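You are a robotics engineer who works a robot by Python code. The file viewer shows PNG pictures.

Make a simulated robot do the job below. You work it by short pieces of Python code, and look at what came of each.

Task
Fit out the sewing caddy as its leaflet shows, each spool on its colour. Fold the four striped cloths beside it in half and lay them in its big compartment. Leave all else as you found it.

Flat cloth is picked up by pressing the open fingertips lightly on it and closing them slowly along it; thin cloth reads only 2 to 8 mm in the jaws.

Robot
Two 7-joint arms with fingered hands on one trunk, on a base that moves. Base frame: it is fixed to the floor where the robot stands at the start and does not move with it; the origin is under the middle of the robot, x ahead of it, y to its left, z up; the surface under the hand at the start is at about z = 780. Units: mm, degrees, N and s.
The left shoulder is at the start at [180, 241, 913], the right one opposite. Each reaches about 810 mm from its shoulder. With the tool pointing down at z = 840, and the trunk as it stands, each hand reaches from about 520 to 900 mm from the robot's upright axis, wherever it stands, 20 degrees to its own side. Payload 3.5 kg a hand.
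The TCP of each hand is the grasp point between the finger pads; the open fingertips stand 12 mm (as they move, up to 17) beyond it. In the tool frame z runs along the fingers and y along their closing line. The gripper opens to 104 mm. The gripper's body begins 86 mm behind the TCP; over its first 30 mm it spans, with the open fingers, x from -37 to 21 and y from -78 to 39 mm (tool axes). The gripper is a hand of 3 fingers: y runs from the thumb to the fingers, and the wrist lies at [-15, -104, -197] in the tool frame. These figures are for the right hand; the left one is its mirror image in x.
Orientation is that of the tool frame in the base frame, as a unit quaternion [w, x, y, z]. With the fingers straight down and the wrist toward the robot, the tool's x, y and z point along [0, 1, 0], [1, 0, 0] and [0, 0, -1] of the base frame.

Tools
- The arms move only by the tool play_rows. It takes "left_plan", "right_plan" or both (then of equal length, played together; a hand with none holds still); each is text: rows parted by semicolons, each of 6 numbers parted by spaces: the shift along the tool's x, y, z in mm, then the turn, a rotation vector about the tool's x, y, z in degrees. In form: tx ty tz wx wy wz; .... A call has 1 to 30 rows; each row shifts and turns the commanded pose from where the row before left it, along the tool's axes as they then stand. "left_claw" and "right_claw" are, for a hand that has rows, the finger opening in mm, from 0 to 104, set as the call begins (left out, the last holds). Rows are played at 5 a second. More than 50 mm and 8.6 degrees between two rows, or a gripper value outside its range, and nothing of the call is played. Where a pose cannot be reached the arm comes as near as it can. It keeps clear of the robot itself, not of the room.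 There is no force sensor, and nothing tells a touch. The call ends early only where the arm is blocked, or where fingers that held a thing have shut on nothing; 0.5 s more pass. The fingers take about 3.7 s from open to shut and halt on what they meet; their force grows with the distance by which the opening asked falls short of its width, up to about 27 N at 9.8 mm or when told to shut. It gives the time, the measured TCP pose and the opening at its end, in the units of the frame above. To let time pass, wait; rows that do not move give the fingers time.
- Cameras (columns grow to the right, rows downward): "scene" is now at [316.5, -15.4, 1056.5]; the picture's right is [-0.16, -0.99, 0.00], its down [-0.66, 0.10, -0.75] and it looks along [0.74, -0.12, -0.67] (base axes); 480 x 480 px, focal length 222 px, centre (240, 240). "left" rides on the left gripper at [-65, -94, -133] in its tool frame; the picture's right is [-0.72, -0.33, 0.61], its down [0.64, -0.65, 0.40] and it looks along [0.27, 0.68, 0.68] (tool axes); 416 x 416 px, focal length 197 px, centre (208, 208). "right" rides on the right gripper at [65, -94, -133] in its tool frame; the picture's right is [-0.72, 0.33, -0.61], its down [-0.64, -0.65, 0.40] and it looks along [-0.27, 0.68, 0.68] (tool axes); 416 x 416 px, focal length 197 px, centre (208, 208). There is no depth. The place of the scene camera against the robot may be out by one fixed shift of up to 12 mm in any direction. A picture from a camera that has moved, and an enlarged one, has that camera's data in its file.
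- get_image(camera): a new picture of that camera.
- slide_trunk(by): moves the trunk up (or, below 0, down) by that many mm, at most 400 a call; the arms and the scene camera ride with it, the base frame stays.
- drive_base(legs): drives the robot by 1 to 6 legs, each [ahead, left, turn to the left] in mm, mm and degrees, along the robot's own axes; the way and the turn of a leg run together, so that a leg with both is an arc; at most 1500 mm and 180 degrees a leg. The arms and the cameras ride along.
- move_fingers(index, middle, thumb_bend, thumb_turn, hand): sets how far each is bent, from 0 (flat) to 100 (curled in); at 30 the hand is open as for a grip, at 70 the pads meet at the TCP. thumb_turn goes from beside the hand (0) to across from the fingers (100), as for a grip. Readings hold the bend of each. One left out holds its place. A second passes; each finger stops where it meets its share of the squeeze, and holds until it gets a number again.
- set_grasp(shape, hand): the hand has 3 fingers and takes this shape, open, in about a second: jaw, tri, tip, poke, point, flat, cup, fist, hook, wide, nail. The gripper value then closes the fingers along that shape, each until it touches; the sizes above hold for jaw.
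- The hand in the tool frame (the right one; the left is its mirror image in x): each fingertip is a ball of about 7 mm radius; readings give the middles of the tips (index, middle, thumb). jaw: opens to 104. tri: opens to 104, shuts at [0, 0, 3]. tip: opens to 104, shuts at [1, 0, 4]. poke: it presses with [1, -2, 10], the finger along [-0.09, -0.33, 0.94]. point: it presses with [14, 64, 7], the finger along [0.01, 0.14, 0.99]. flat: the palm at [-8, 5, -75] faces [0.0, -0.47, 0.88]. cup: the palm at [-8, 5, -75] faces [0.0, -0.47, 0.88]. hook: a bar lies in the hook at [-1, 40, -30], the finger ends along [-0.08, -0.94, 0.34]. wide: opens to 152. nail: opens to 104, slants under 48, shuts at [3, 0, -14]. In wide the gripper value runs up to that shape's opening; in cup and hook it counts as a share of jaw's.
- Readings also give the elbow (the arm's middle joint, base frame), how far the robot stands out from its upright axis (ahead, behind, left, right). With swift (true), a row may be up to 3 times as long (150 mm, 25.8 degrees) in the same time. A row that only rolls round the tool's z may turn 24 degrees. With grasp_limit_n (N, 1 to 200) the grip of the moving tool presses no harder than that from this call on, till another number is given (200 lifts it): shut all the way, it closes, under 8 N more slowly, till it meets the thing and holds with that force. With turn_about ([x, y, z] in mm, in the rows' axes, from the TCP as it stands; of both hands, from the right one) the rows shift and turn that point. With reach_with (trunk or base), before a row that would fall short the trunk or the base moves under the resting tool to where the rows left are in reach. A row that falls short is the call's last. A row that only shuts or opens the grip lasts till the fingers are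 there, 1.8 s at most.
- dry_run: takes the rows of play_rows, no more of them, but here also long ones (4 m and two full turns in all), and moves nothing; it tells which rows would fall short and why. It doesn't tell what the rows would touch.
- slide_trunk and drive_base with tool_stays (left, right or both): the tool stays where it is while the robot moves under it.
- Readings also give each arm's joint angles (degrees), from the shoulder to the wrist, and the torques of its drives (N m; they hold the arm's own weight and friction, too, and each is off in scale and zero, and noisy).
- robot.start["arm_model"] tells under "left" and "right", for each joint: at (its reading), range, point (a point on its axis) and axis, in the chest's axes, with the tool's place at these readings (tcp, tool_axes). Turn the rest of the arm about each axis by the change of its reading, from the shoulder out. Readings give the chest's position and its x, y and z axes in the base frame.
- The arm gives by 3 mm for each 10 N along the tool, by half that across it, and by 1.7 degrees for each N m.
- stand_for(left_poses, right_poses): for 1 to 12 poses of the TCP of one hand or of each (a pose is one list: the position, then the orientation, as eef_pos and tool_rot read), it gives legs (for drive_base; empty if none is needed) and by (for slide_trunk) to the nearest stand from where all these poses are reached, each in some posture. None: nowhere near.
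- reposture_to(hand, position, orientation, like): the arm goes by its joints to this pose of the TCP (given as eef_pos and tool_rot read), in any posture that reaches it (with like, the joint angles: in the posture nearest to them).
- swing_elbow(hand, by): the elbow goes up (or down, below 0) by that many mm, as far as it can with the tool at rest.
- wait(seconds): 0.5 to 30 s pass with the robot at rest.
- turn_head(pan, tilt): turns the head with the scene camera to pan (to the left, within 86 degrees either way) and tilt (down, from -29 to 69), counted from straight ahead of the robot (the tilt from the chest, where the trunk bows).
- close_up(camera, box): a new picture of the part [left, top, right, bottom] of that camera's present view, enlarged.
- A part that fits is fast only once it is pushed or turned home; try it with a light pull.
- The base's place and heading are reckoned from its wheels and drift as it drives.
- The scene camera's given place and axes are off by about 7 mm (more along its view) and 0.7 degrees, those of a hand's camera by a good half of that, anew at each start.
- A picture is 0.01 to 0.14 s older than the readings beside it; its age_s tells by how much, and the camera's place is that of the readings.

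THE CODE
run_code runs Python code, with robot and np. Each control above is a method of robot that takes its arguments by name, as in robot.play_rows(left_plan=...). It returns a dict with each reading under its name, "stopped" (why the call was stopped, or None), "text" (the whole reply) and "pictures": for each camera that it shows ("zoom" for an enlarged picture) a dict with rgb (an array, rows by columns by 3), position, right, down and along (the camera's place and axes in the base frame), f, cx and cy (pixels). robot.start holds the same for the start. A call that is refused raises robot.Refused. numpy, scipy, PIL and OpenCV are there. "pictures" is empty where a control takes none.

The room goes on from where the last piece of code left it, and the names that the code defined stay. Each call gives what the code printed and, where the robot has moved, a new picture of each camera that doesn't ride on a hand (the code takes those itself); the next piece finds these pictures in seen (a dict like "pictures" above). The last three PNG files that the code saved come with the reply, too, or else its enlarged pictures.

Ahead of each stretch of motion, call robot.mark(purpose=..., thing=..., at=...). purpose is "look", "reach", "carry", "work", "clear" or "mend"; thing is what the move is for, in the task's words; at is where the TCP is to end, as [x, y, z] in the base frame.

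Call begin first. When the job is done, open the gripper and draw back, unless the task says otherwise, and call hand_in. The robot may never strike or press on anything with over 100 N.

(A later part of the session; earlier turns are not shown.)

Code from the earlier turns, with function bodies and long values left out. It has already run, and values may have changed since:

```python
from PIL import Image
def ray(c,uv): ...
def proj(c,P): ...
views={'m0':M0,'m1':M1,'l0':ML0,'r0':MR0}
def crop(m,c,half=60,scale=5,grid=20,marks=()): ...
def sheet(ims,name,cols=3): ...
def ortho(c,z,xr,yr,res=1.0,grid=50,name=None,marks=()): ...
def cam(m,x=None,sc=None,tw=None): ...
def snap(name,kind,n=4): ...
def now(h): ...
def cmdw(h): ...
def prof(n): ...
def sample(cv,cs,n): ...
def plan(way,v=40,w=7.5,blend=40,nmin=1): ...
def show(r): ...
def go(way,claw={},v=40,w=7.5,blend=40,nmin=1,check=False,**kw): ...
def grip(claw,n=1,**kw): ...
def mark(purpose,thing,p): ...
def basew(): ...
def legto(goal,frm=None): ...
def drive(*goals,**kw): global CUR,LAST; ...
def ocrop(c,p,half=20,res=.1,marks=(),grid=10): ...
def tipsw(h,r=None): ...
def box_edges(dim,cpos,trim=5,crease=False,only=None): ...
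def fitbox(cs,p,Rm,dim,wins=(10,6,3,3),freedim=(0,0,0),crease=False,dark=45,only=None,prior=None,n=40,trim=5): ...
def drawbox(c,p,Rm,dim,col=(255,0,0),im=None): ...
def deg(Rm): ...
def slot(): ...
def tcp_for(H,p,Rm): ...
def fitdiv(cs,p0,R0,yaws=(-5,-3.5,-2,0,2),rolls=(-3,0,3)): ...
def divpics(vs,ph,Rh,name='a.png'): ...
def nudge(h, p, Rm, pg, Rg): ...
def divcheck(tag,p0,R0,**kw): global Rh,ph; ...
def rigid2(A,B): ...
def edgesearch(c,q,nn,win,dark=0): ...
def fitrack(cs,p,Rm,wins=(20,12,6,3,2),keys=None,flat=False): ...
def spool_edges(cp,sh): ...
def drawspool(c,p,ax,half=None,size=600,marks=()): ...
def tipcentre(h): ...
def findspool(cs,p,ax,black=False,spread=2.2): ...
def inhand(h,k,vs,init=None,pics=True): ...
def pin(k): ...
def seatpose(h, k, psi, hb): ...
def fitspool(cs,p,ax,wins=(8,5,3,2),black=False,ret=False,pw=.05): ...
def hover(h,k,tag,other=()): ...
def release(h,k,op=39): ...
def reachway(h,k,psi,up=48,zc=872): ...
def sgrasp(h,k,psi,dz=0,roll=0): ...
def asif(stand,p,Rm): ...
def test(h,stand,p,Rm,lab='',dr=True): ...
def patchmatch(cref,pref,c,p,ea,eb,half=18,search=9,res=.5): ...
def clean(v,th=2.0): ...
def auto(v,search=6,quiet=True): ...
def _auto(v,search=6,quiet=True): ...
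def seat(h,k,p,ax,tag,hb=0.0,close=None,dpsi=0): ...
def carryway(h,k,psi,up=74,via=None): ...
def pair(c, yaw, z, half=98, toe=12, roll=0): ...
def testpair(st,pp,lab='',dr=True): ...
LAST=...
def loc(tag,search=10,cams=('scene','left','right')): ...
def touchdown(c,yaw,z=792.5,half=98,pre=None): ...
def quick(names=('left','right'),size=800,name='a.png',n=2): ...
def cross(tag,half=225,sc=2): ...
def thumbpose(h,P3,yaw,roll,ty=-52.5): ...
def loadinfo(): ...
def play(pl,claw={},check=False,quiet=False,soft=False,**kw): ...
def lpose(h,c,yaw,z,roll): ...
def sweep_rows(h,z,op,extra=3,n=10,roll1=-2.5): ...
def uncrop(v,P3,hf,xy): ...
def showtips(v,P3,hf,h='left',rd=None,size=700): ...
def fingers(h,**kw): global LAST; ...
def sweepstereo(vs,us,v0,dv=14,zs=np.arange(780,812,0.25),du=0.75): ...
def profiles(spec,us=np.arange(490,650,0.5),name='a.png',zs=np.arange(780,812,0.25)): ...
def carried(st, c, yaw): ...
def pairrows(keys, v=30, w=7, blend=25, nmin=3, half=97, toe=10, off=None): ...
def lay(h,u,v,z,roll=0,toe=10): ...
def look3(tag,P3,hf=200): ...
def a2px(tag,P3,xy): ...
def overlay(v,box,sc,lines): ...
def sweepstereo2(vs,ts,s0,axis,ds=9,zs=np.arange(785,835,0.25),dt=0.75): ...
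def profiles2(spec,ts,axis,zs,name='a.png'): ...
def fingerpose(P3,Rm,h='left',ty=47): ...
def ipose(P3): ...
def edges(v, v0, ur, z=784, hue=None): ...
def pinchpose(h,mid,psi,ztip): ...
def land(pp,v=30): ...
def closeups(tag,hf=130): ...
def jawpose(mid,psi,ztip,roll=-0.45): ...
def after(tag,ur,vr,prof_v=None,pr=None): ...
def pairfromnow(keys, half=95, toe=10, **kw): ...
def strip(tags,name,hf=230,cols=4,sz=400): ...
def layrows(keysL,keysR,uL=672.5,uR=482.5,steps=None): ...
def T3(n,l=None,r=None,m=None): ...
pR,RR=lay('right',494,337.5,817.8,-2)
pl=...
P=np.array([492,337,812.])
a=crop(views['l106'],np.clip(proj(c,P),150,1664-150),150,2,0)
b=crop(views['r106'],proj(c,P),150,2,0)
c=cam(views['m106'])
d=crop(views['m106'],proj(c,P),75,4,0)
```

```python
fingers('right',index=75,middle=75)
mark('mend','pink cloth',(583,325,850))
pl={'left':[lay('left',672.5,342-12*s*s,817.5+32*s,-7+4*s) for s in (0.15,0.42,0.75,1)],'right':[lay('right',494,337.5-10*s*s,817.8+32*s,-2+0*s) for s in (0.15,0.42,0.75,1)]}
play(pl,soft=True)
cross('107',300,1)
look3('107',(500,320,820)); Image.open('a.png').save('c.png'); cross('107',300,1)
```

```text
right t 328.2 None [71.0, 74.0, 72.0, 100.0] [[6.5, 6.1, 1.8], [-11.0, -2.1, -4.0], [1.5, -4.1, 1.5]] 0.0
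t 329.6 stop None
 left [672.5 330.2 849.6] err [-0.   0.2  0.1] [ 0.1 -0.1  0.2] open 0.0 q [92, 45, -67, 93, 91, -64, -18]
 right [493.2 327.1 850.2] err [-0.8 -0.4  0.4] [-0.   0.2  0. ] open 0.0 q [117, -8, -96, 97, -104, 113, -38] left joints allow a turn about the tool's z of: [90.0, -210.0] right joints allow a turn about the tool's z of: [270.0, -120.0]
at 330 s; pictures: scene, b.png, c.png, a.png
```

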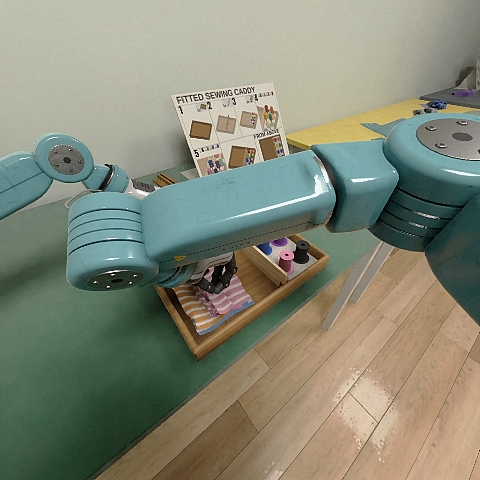

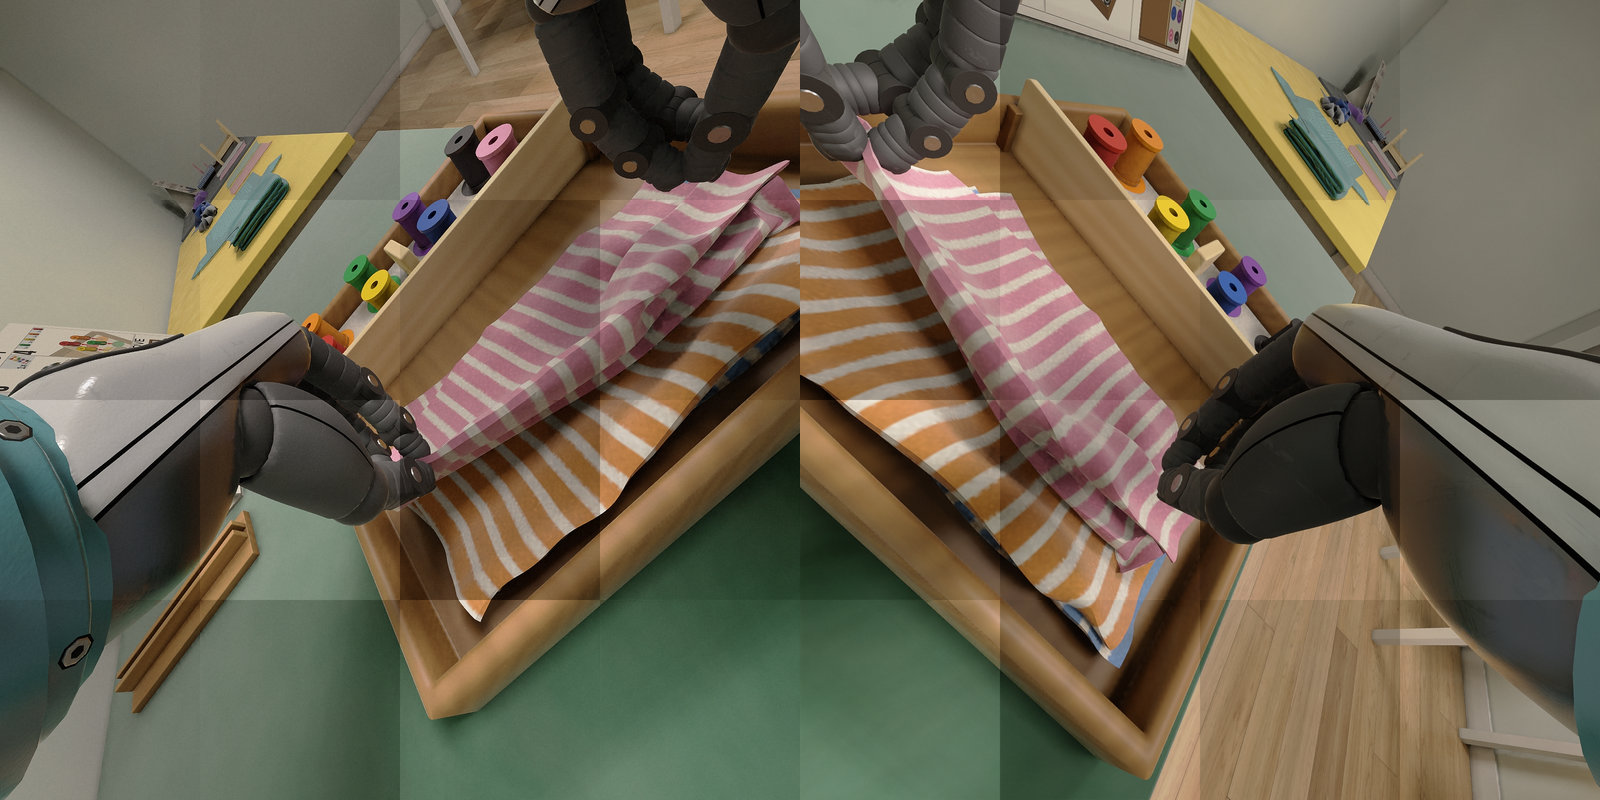

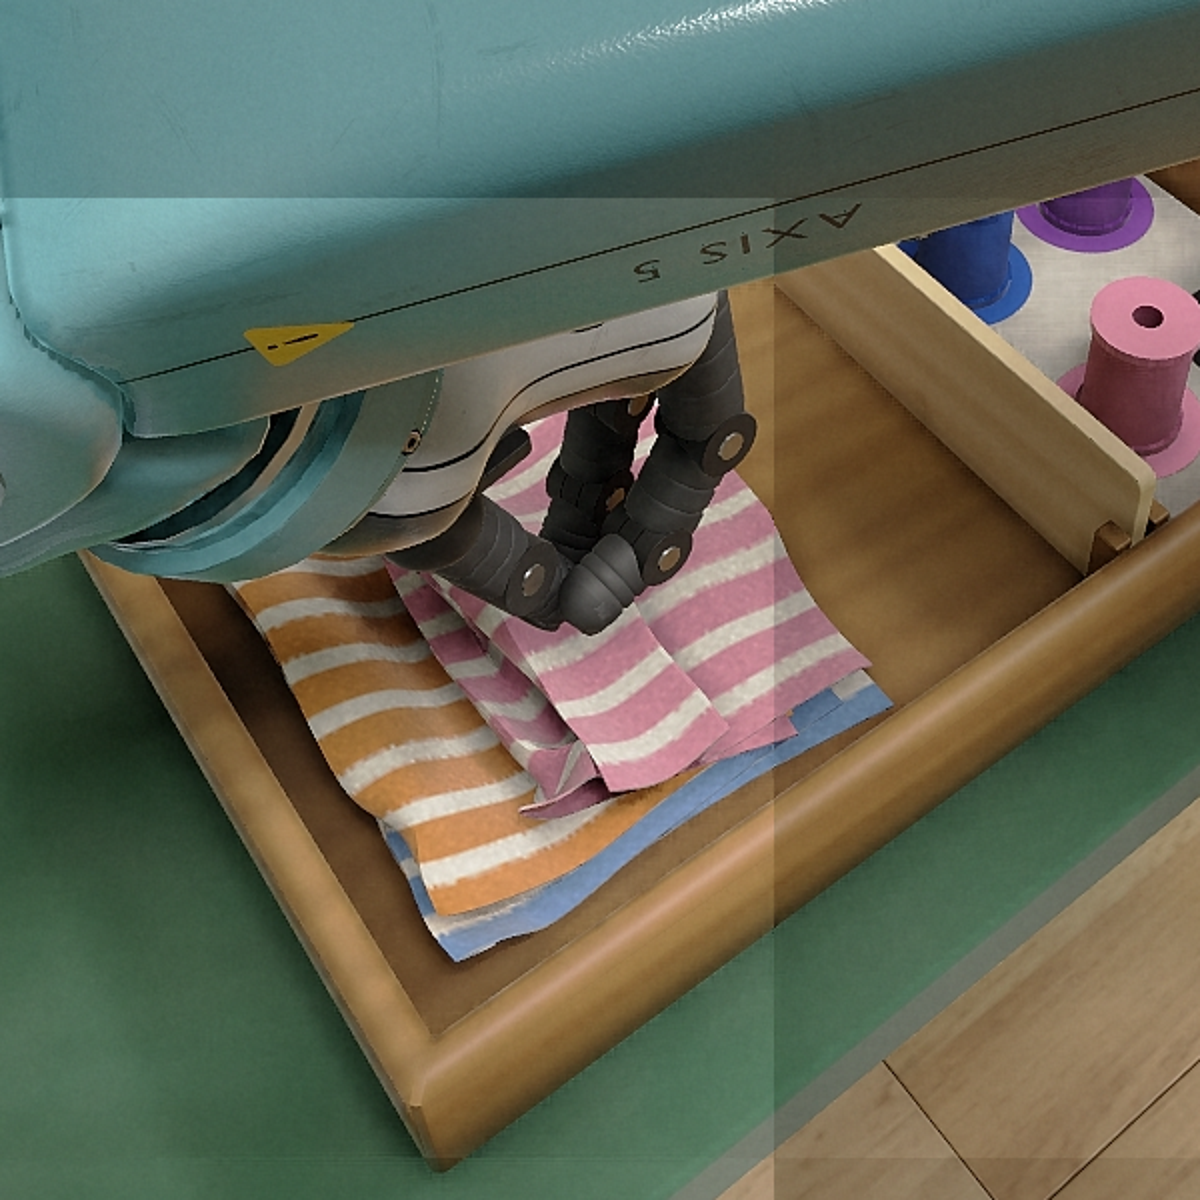

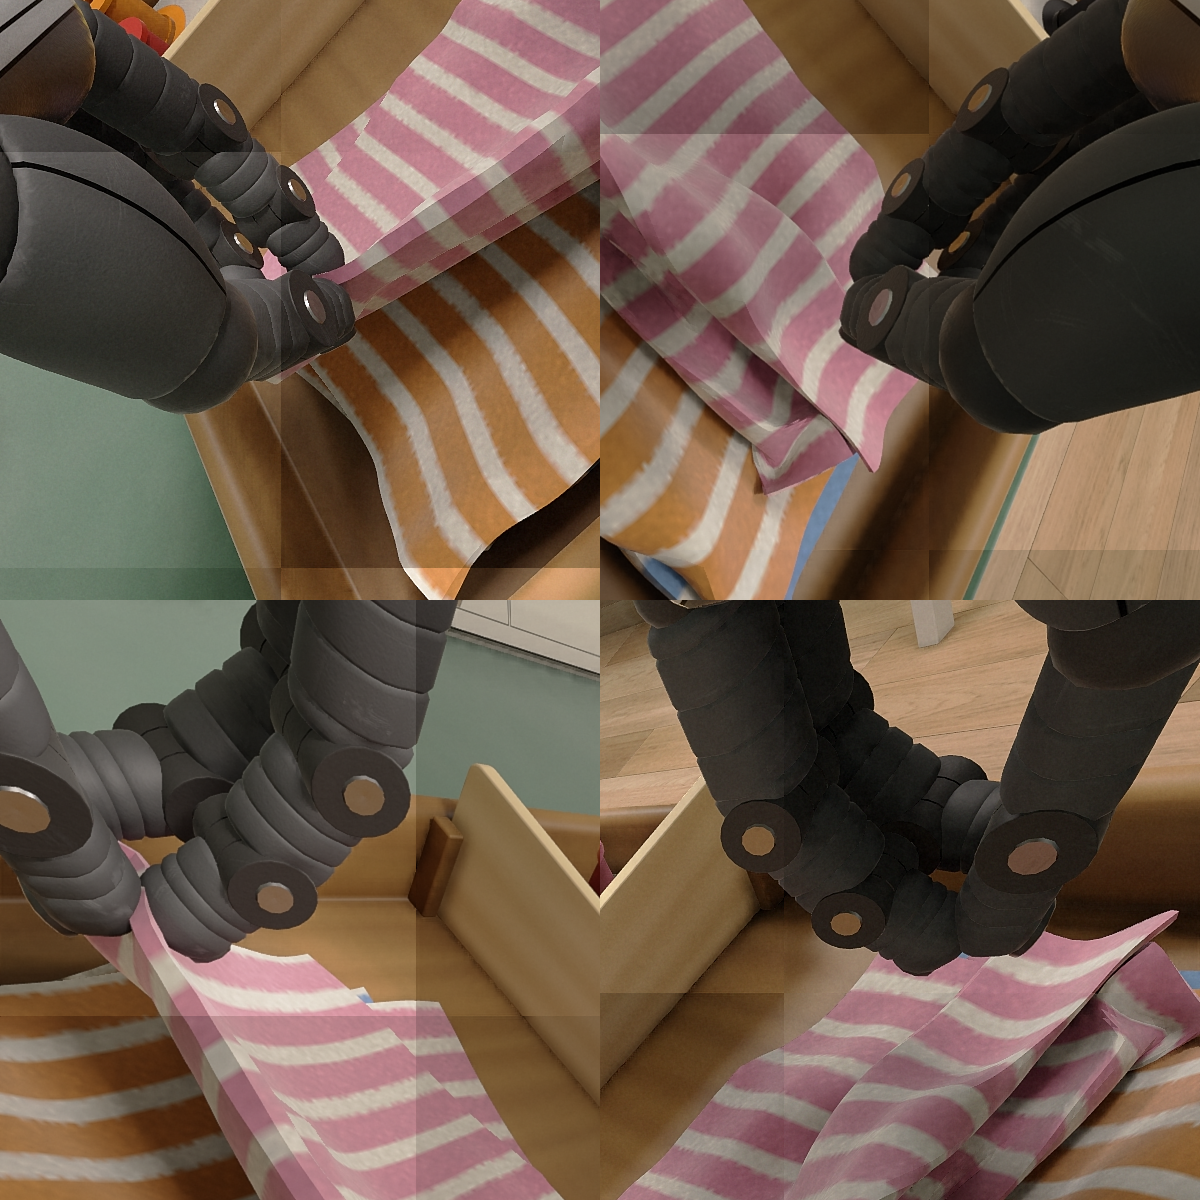

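```python
profiles2([(('l107','r107'),u) for u in (480,500,520,545)],np.arange(275,375,0.5),1,np.arange(795,835,0.25),'a.png')
sheet([ortho(cam(views[v+'107']),812,(420,740),(200,420),0.42,grid=50) for v in'mlr'],'c.png',3)
P=np.array([505,330,812.])
c=cam(views['l107']); a=crop(views['l107'],np.clip(proj(c,P),200,1664-200),200,2,40)
c=cam(views['r107']); b=crop(views['r107'],proj(c,P),200,2,40)
sheet([a,b],'b.png',2)
```

```text
at 330 s; pictures: a.png, c.png, b.png
```

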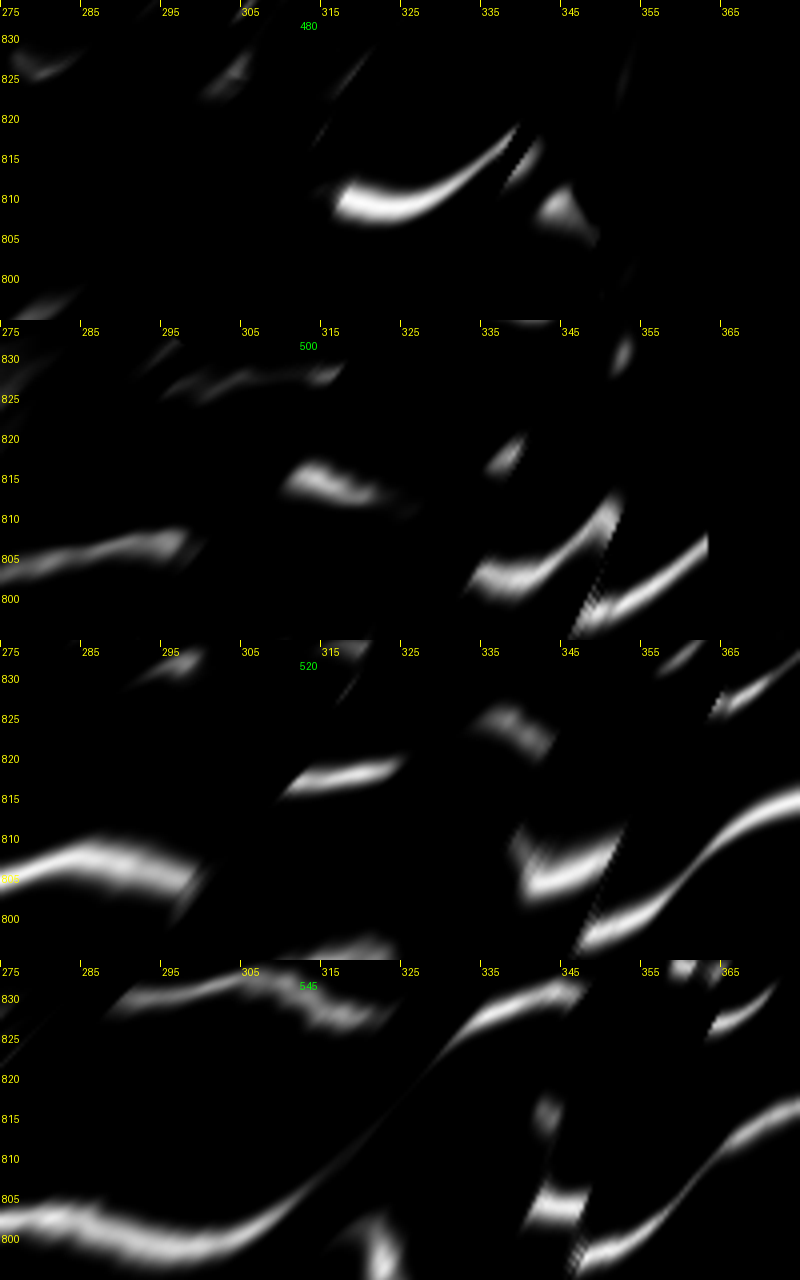

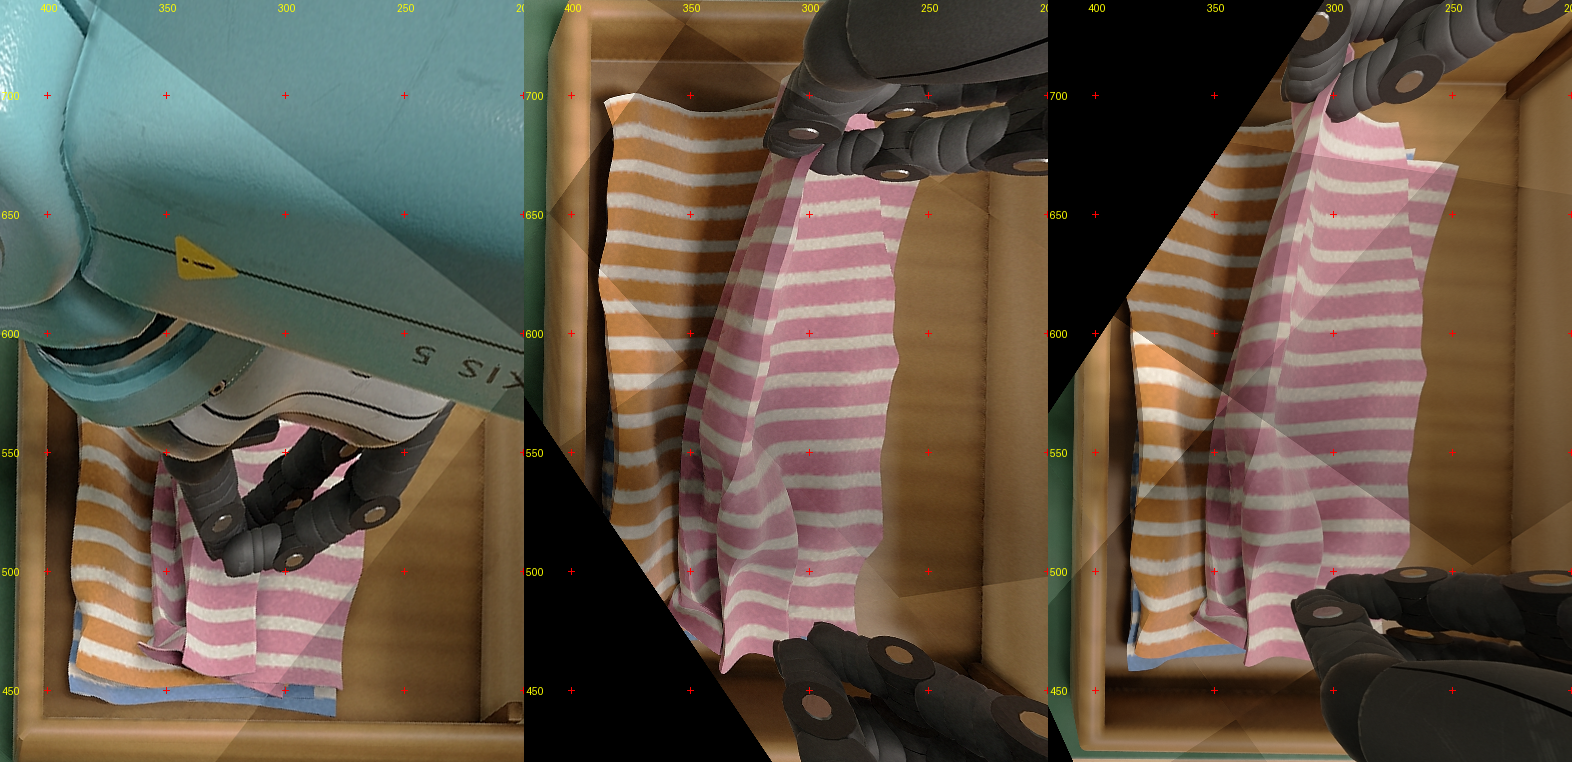

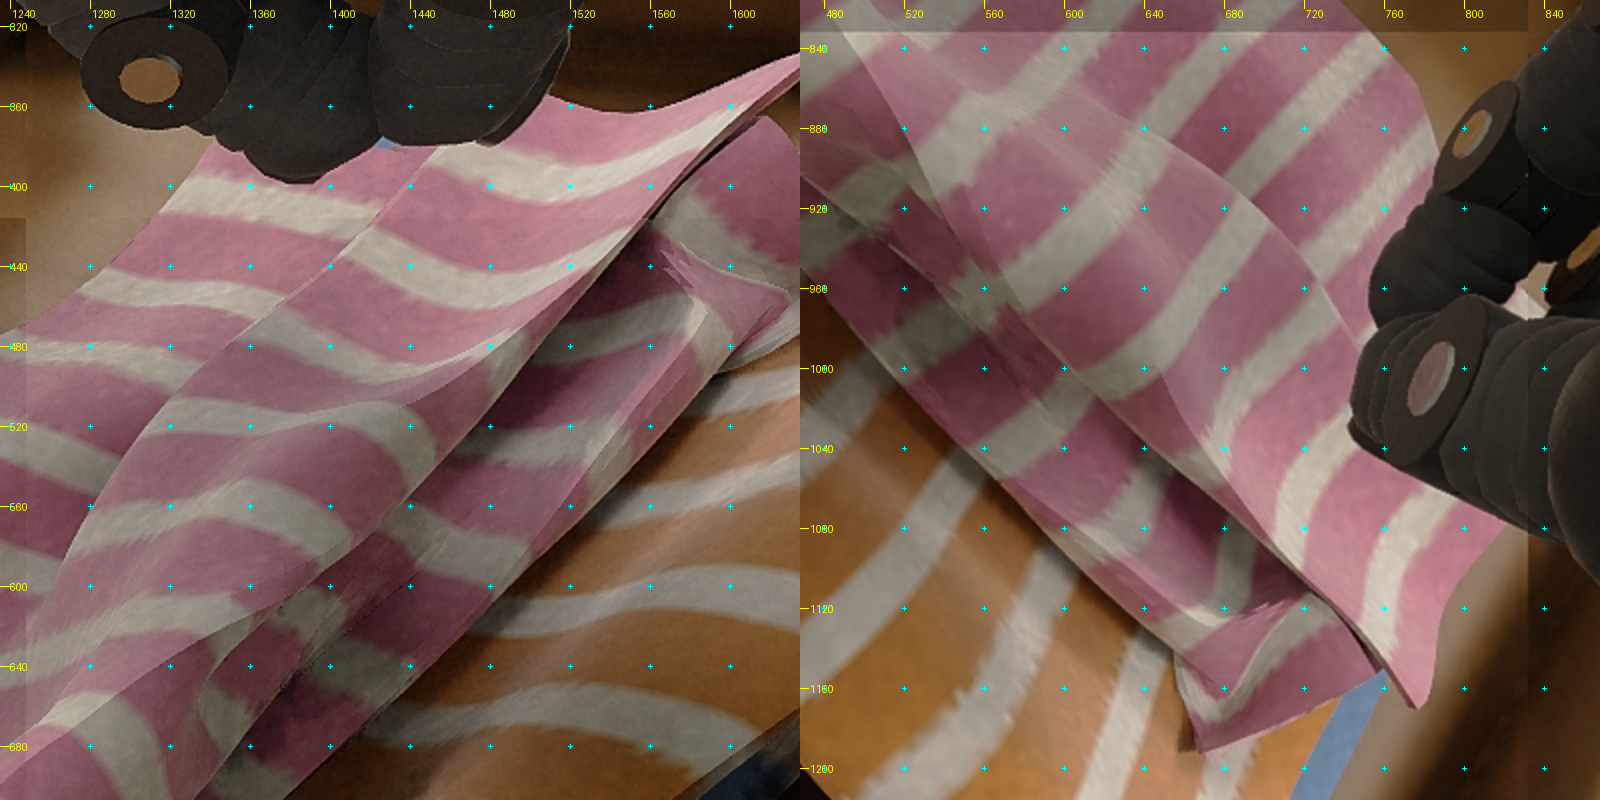

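```python
pR,RR=lay('right',503,333,815,-2)
mark('mend','pink cloth',pR)
fingers('right',index=67,middle=67,thumb_bend=60)
pl={'right':[lay('right',u,v,z,r) for u,v,z,r in((497,330,845,-2),(501.5,333,835,-2),(503,333.5,825,-2),(503,333.5,818.5,-2),(503,333.5,815,-2))]}
if play(pl,check=True):
    play(pl,soft=True)
    print(np.round(tipsw('right'),1).tolist())
    cross('108',300,1)
    P=np.array([505,337,815.])
    c=cam(views['l108']); a=crop(views['l108'],np.clip(proj(c,P),150,1664-150),150,2,0)
    c=cam(views['r108']); b=crop(views['r108'],proj(c,P),150,2,0)
    c=cam(views['m108']); d=crop(views['m108'],proj(c,P),75,4,0)
    sheet([a,b,d],'a.png',2)
```

```text
right t 330.5 None [67.0, 67.0, 59.0, 100.0] [[6.0, 11.3, 4.1], [-11.2, 11.9, 3.5], [0.1, -20.7, 2.3]] 17.1
5 rows: ['every row is in reach']
t 331.8 stop None
 left [672.4 329.9 849.8] err [-0.1 -0.1  0.3] [ 0.1 -0.1  0.2] open 0.0 q [92, 45, -67, 93, 91, -64, -18]
 right [502.3 332.8 814.6] err [-0.7 -0.7 -0.4] [-0.   0.2 -0.1] open 17.4 q [113, -11, -100, 93, -107, 110, -38] right joints allow a turn about the tool's z of: [60.0, -120.0]
[[510.1, 322.5, 810.8], [493.3, 319.0, 811.6], [498.8, 353.1, 811.6]]
at 332 s; pictures: scene, a.png
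```

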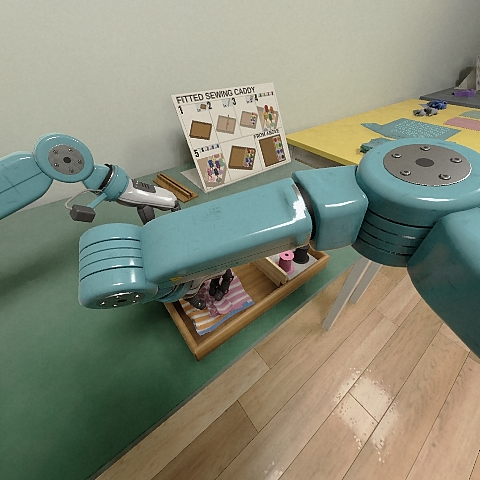

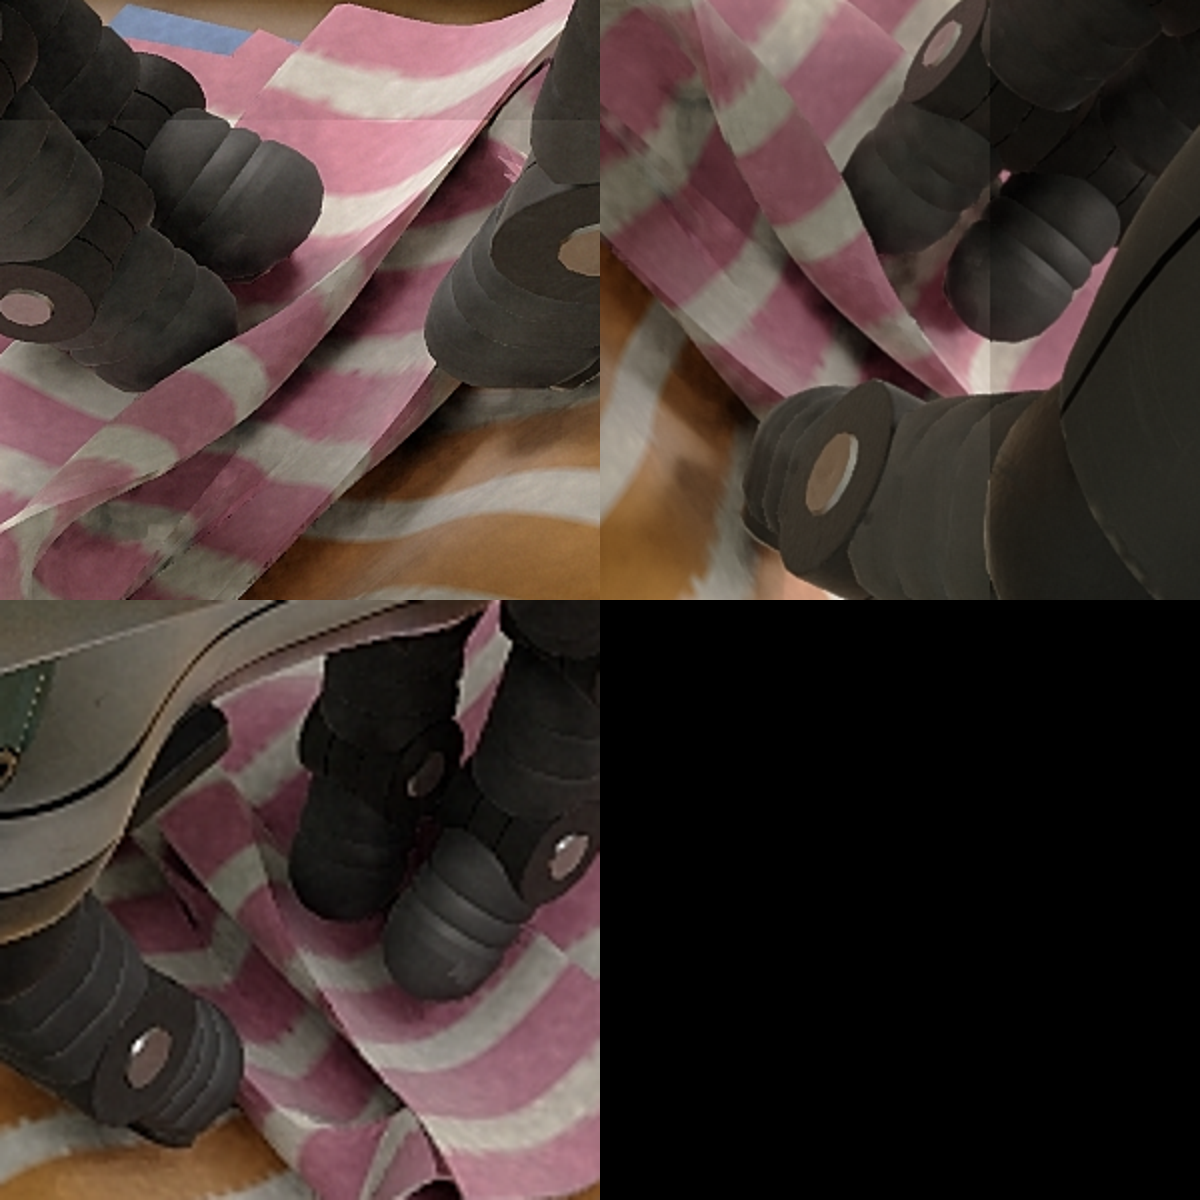

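```python
profiles2([(('l108','r108'),u) for u in (503,510,518)],np.arange(310,370,0.5),1,np.arange(795,835,0.25),'a.png')
cl,cr,cm=[cam(views[v+'108']) for v in 'lrm']
P=np.array([505,337,815.])
ol=np.clip(proj(cl,P),150,1664-150).astype(int)-150; or_=proj(cr,P).astype(int)-150; om=proj(cm,P).astype(int)-75
T3('crest s3',ol+np.array([352,268])/2,or_+np.array([905-600,325])/2,om+np.array([305,968-600])/4)
T3('crest s4',ol+np.array([245,362])/2,or_+np.array([835-600,225])/2,om+np.array([235,880-600])/4)
```

```text
crest s3 [500.3 338.6 812.9] [1.4, 2.6, 2.6]
crest s4 [514.3 339.  815.5] [1.1, 2.3, 3.0]
at 332 s; pictures: a.png
```

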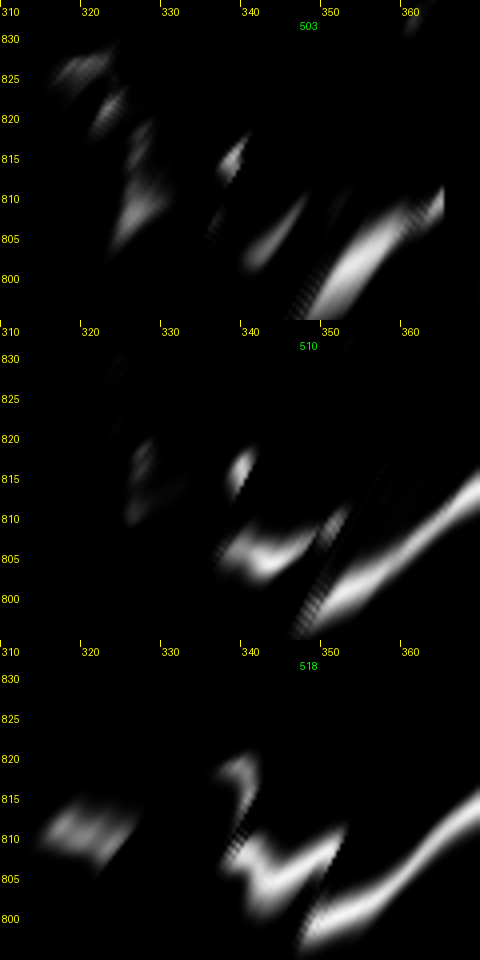

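```python
fingers('right',thumb_bend=75)
print(np.round(tipsw('right'),1).tolist())
def trio(tag,P,name='a.png',hf=150):
    for v,k_ in(('m','scene'),('l','left'),('r','right')): snap(v+tag,k_)
    c=cam(views['l'+tag]); a=crop(views['l'+tag],np.clip(proj(c,P),hf,1664-hf),hf,2,0)
    c=cam(views['r'+tag]); b=crop(views['r'+tag],np.clip(proj(c,P),hf,1664-hf),hf,2,0)
    c=cam(views['m'+tag]); d=crop(views['m'+tag],proj(c,P),hf//2,4,0)
    sheet([a,b,d],name,2)
trio('109',np.array([505,330,815.]))
```

```text
right t 332.7 None [66.0, 67.0, 75.0, 100.0] [[6.2, 11.6, 3.8], [-11.2, 11.9, 3.5], [2.9, -2.0, -0.2]] 0.3
[[510.4, 322.3, 811.5], [493.3, 319.0, 812.0], [504.8, 335.2, 815.1]]
at 333 s; pictures: scene, a.png
```

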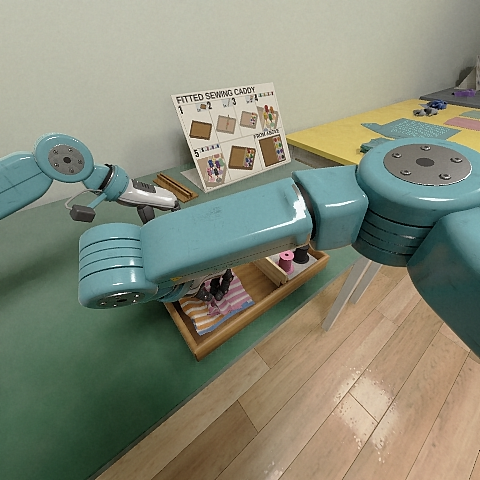

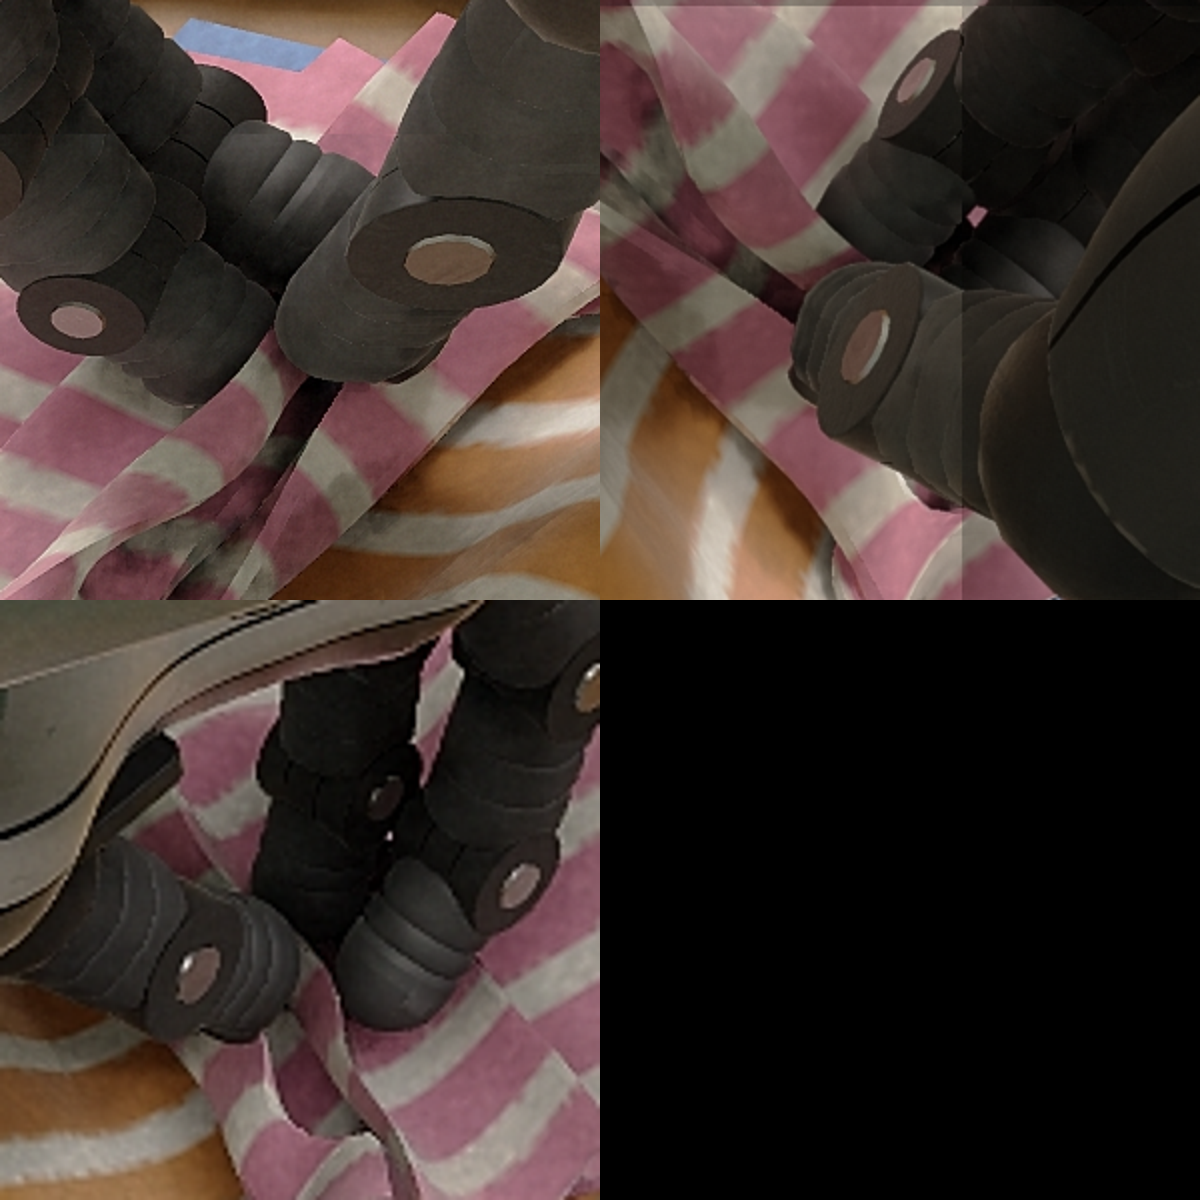

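```python
mark('mend','pink cloth',(503,331,837))
pl={'right':[lay('right',503,333.5-2*s,815+22*s,-2) for s in (0.15,0.45,0.8,1)]}
play(pl,soft=True)
print(LAST['right_bend'],LAST['right_fingertips'])
trio('110',np.array([505,328,830.]),hf=150)
```

```text
t 334.0 stop None
 left [672.4 330.  849.8] err [-0.1  0.   0.3] [ 0.1 -0.1  0.2] open 0.0 q [92, 45, -67, 93, 91, -64, -18]
 right [502.7 331.4 837. ] err [-0.3 -0.1  0. ] [-0.   0.2  0. ] open 0.3 q [116, -10, -98, 94, -105, 112, -39] right joints allow a turn about the tool's z of: [70.0, -120.0]
[65.0, 67.0, 74.0, 100.0] [[5.2, 13.2, 3.8], [-11.2, 11.9, 3.5], [2.9, -2.0, -0.2]]
at 334 s; pictures: scene, a.png
```

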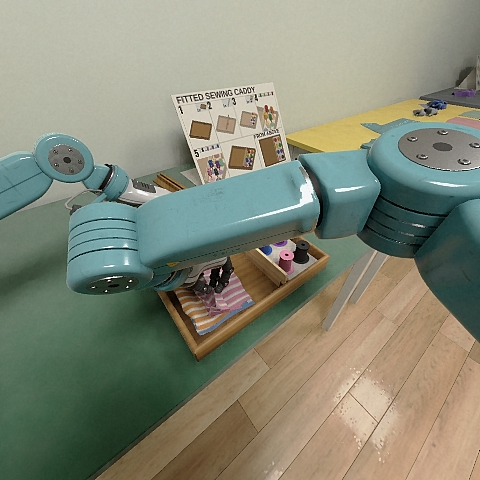

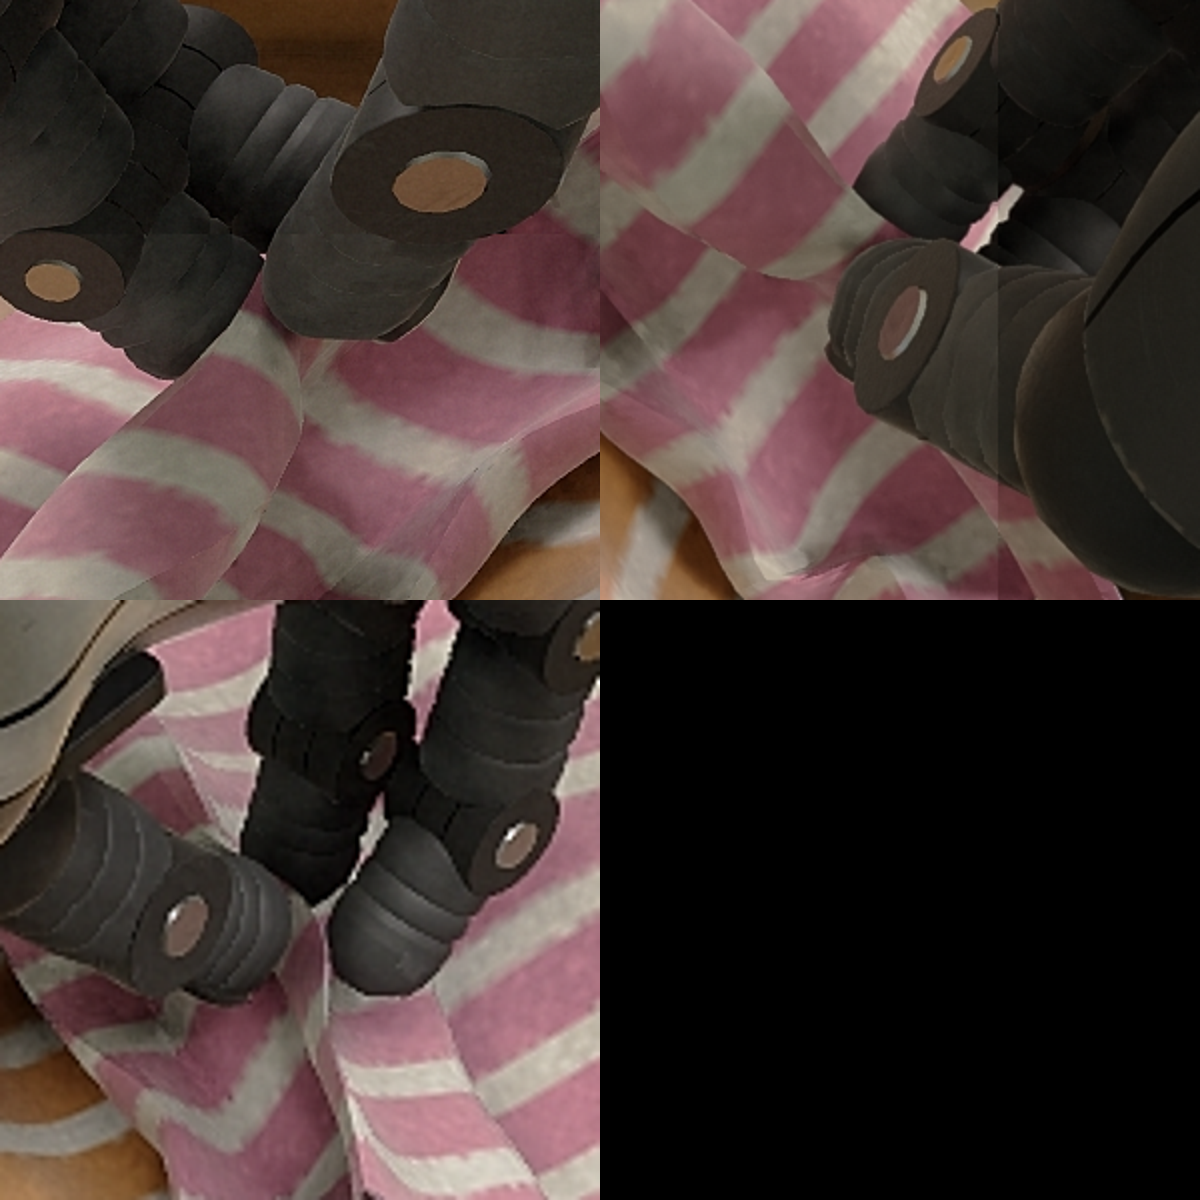

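```python
from scipy.interpolate import PchipInterpolator
def path2(keys,steps,u=None):
    out={}
    for h,ks in keys.items():
        p0,R0=cmdw(h); r0=np.degrees(np.arcsin(R0[1,2])); K=np.array([(p0[0],p0[1],p0[2],r0)]+ks,float); f=PchipInterpolator(np.arange(len(K)),K)
        out[h]=[lay(h,*f(s)) for s in steps]
    return out
keys={'left':[(672.5,318,875,-2),(672.5,290,908,0),(672.5,255,931,0),(672.5,228,940,0)],'right':[(503,319,870,-1),(503,290,906,0),(503,255,931,0),(503,228,940,0)]}
pl=path2(keys,[0.3,0.8,1.35,1.9,2.45,3,3.45,3.8,4])
for a,b in zip(pl['left'],pl['right']): print(np.round(a[0]),np.round(b[0]))
if play(pl,check=True):
    mark('mend','pink cloth',(588,228,940))
    play(pl,soft=True)
    look3('111',(577,235,860))
```

```text
[672. 328. 856.] [503. 329. 847.]
[672. 321. 869.] [503. 322. 863.]
[672. 310. 886.] [503. 311. 883.]
[672. 293. 905.] [503. 293. 903.]
[672. 274. 920.] [503. 274. 919.]
[672. 255. 931.] [503. 255. 931.]
[672. 242. 936.] [503. 242. 937.]
[672. 233. 939.] [503. 233. 939.]
[672. 228. 940.] [503. 228. 940.]
9 rows: ['every row is in reach']
t 336.2 stop None
 left [672.7 227.3 940.3] err [ 0.2 -0.7  0.3] [-0.1 -0.1  0.1] open 0.0 q [107, 21, -68, 63, 93, -74, -21]
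 right [502.6 227.2 940.7] err [-0.4 -0.8  0.7] [-0.4  0.  -0.1] open 0.3 q [135, 6, -102, 95, -93, 101, -55] left joints allow a turn about the tool's z of: [30.0, -90.0] right joints allow a turn about the tool's z of: [80.0, -100.0]
at 337 s; pictures: scene, a.png, b.png
```

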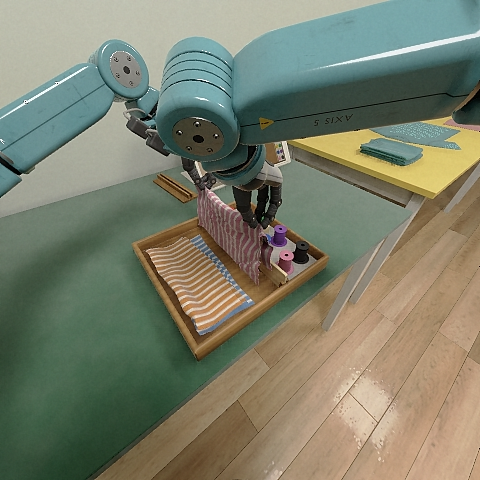

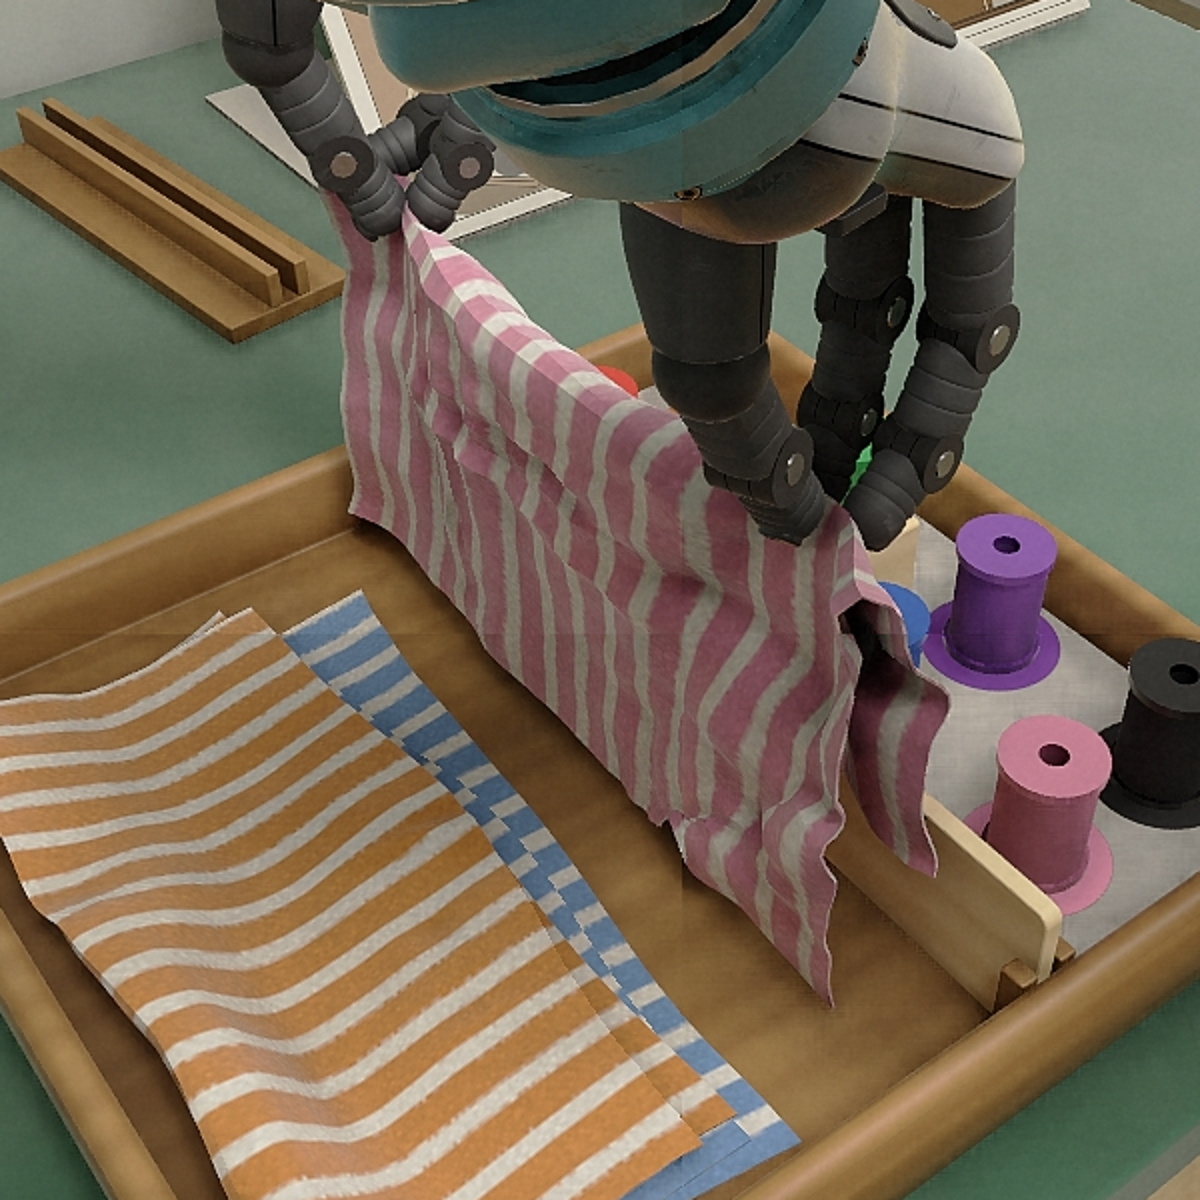

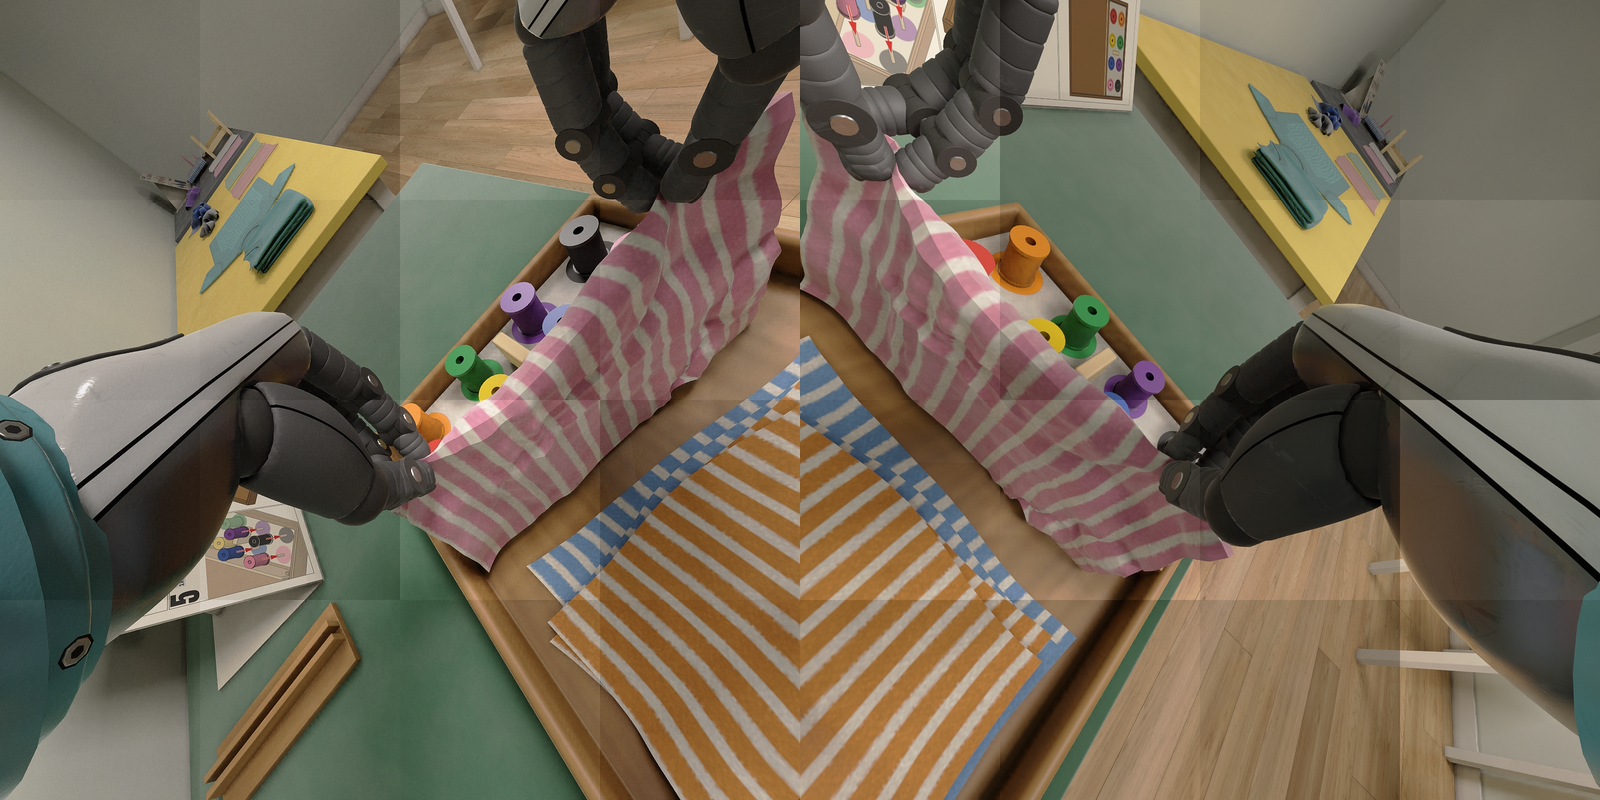

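```python
cl,cr,cm=[cam(views[v+'111']) for v in 'lrm']
o=np.clip(proj(cm,np.array((577,235,860.))),300,1620).astype(int)-300; s=1664/800
T3('B far corner',l=np.array([490,571])*s,m=o+np.array([350,513])/2)
T3('B near corner',l=np.array([772,266])*s,m=o+np.array([833,1008])/2)
T3('B near corner r',r=np.array([1127-800,577])*s,m=o+np.array([833,1008])/2)
T3('B notch',l=np.array([697,378])*s,r=np.array([1005-800,496])*s,m=o+np.array([660,826])/2)
T3('crest near end',l=np.array([793,92])*s,m=o+np.array([832,615])/2)
for q in ((935,877),(833,1008),(948,700)):
    d=ray(cm,o+np.array(q)/2)
    print([np.round(cm['position']+d*(uu-cm['position'][0])/d[0]).tolist() for uu in (450,460,470)])
crop(views['m111'],o+np.array([420,400]),160,4,20).save('a.png')
```

```text
B far corner [712.7 239.  808.2] [2.3, 2.3]
B near corner [458.2 242.5 824.2] [11.0, 11.0]
B near corner r [459.1 240.  821.2] [11.8, 11.8]
B notch [538.4 245.1 817.8] [8.0, 11.0, 5.2]
crest near end [470.8 247.9 943.4] [5.2, 5.2]
[[450.0, 233.0, 863.0], [460.0, 220.0, 845.0], [470.0, 208.0, 826.0]]
[[450.0, 262.0, 838.0], [460.0, 251.0, 818.0], [470.0, 241.0, 797.0]]
[[450.0, 237.0, 923.0], [460.0, 225.0, 908.0], [470.0, 213.0, 893.0]]
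at 337 s; pictures: a.png
```

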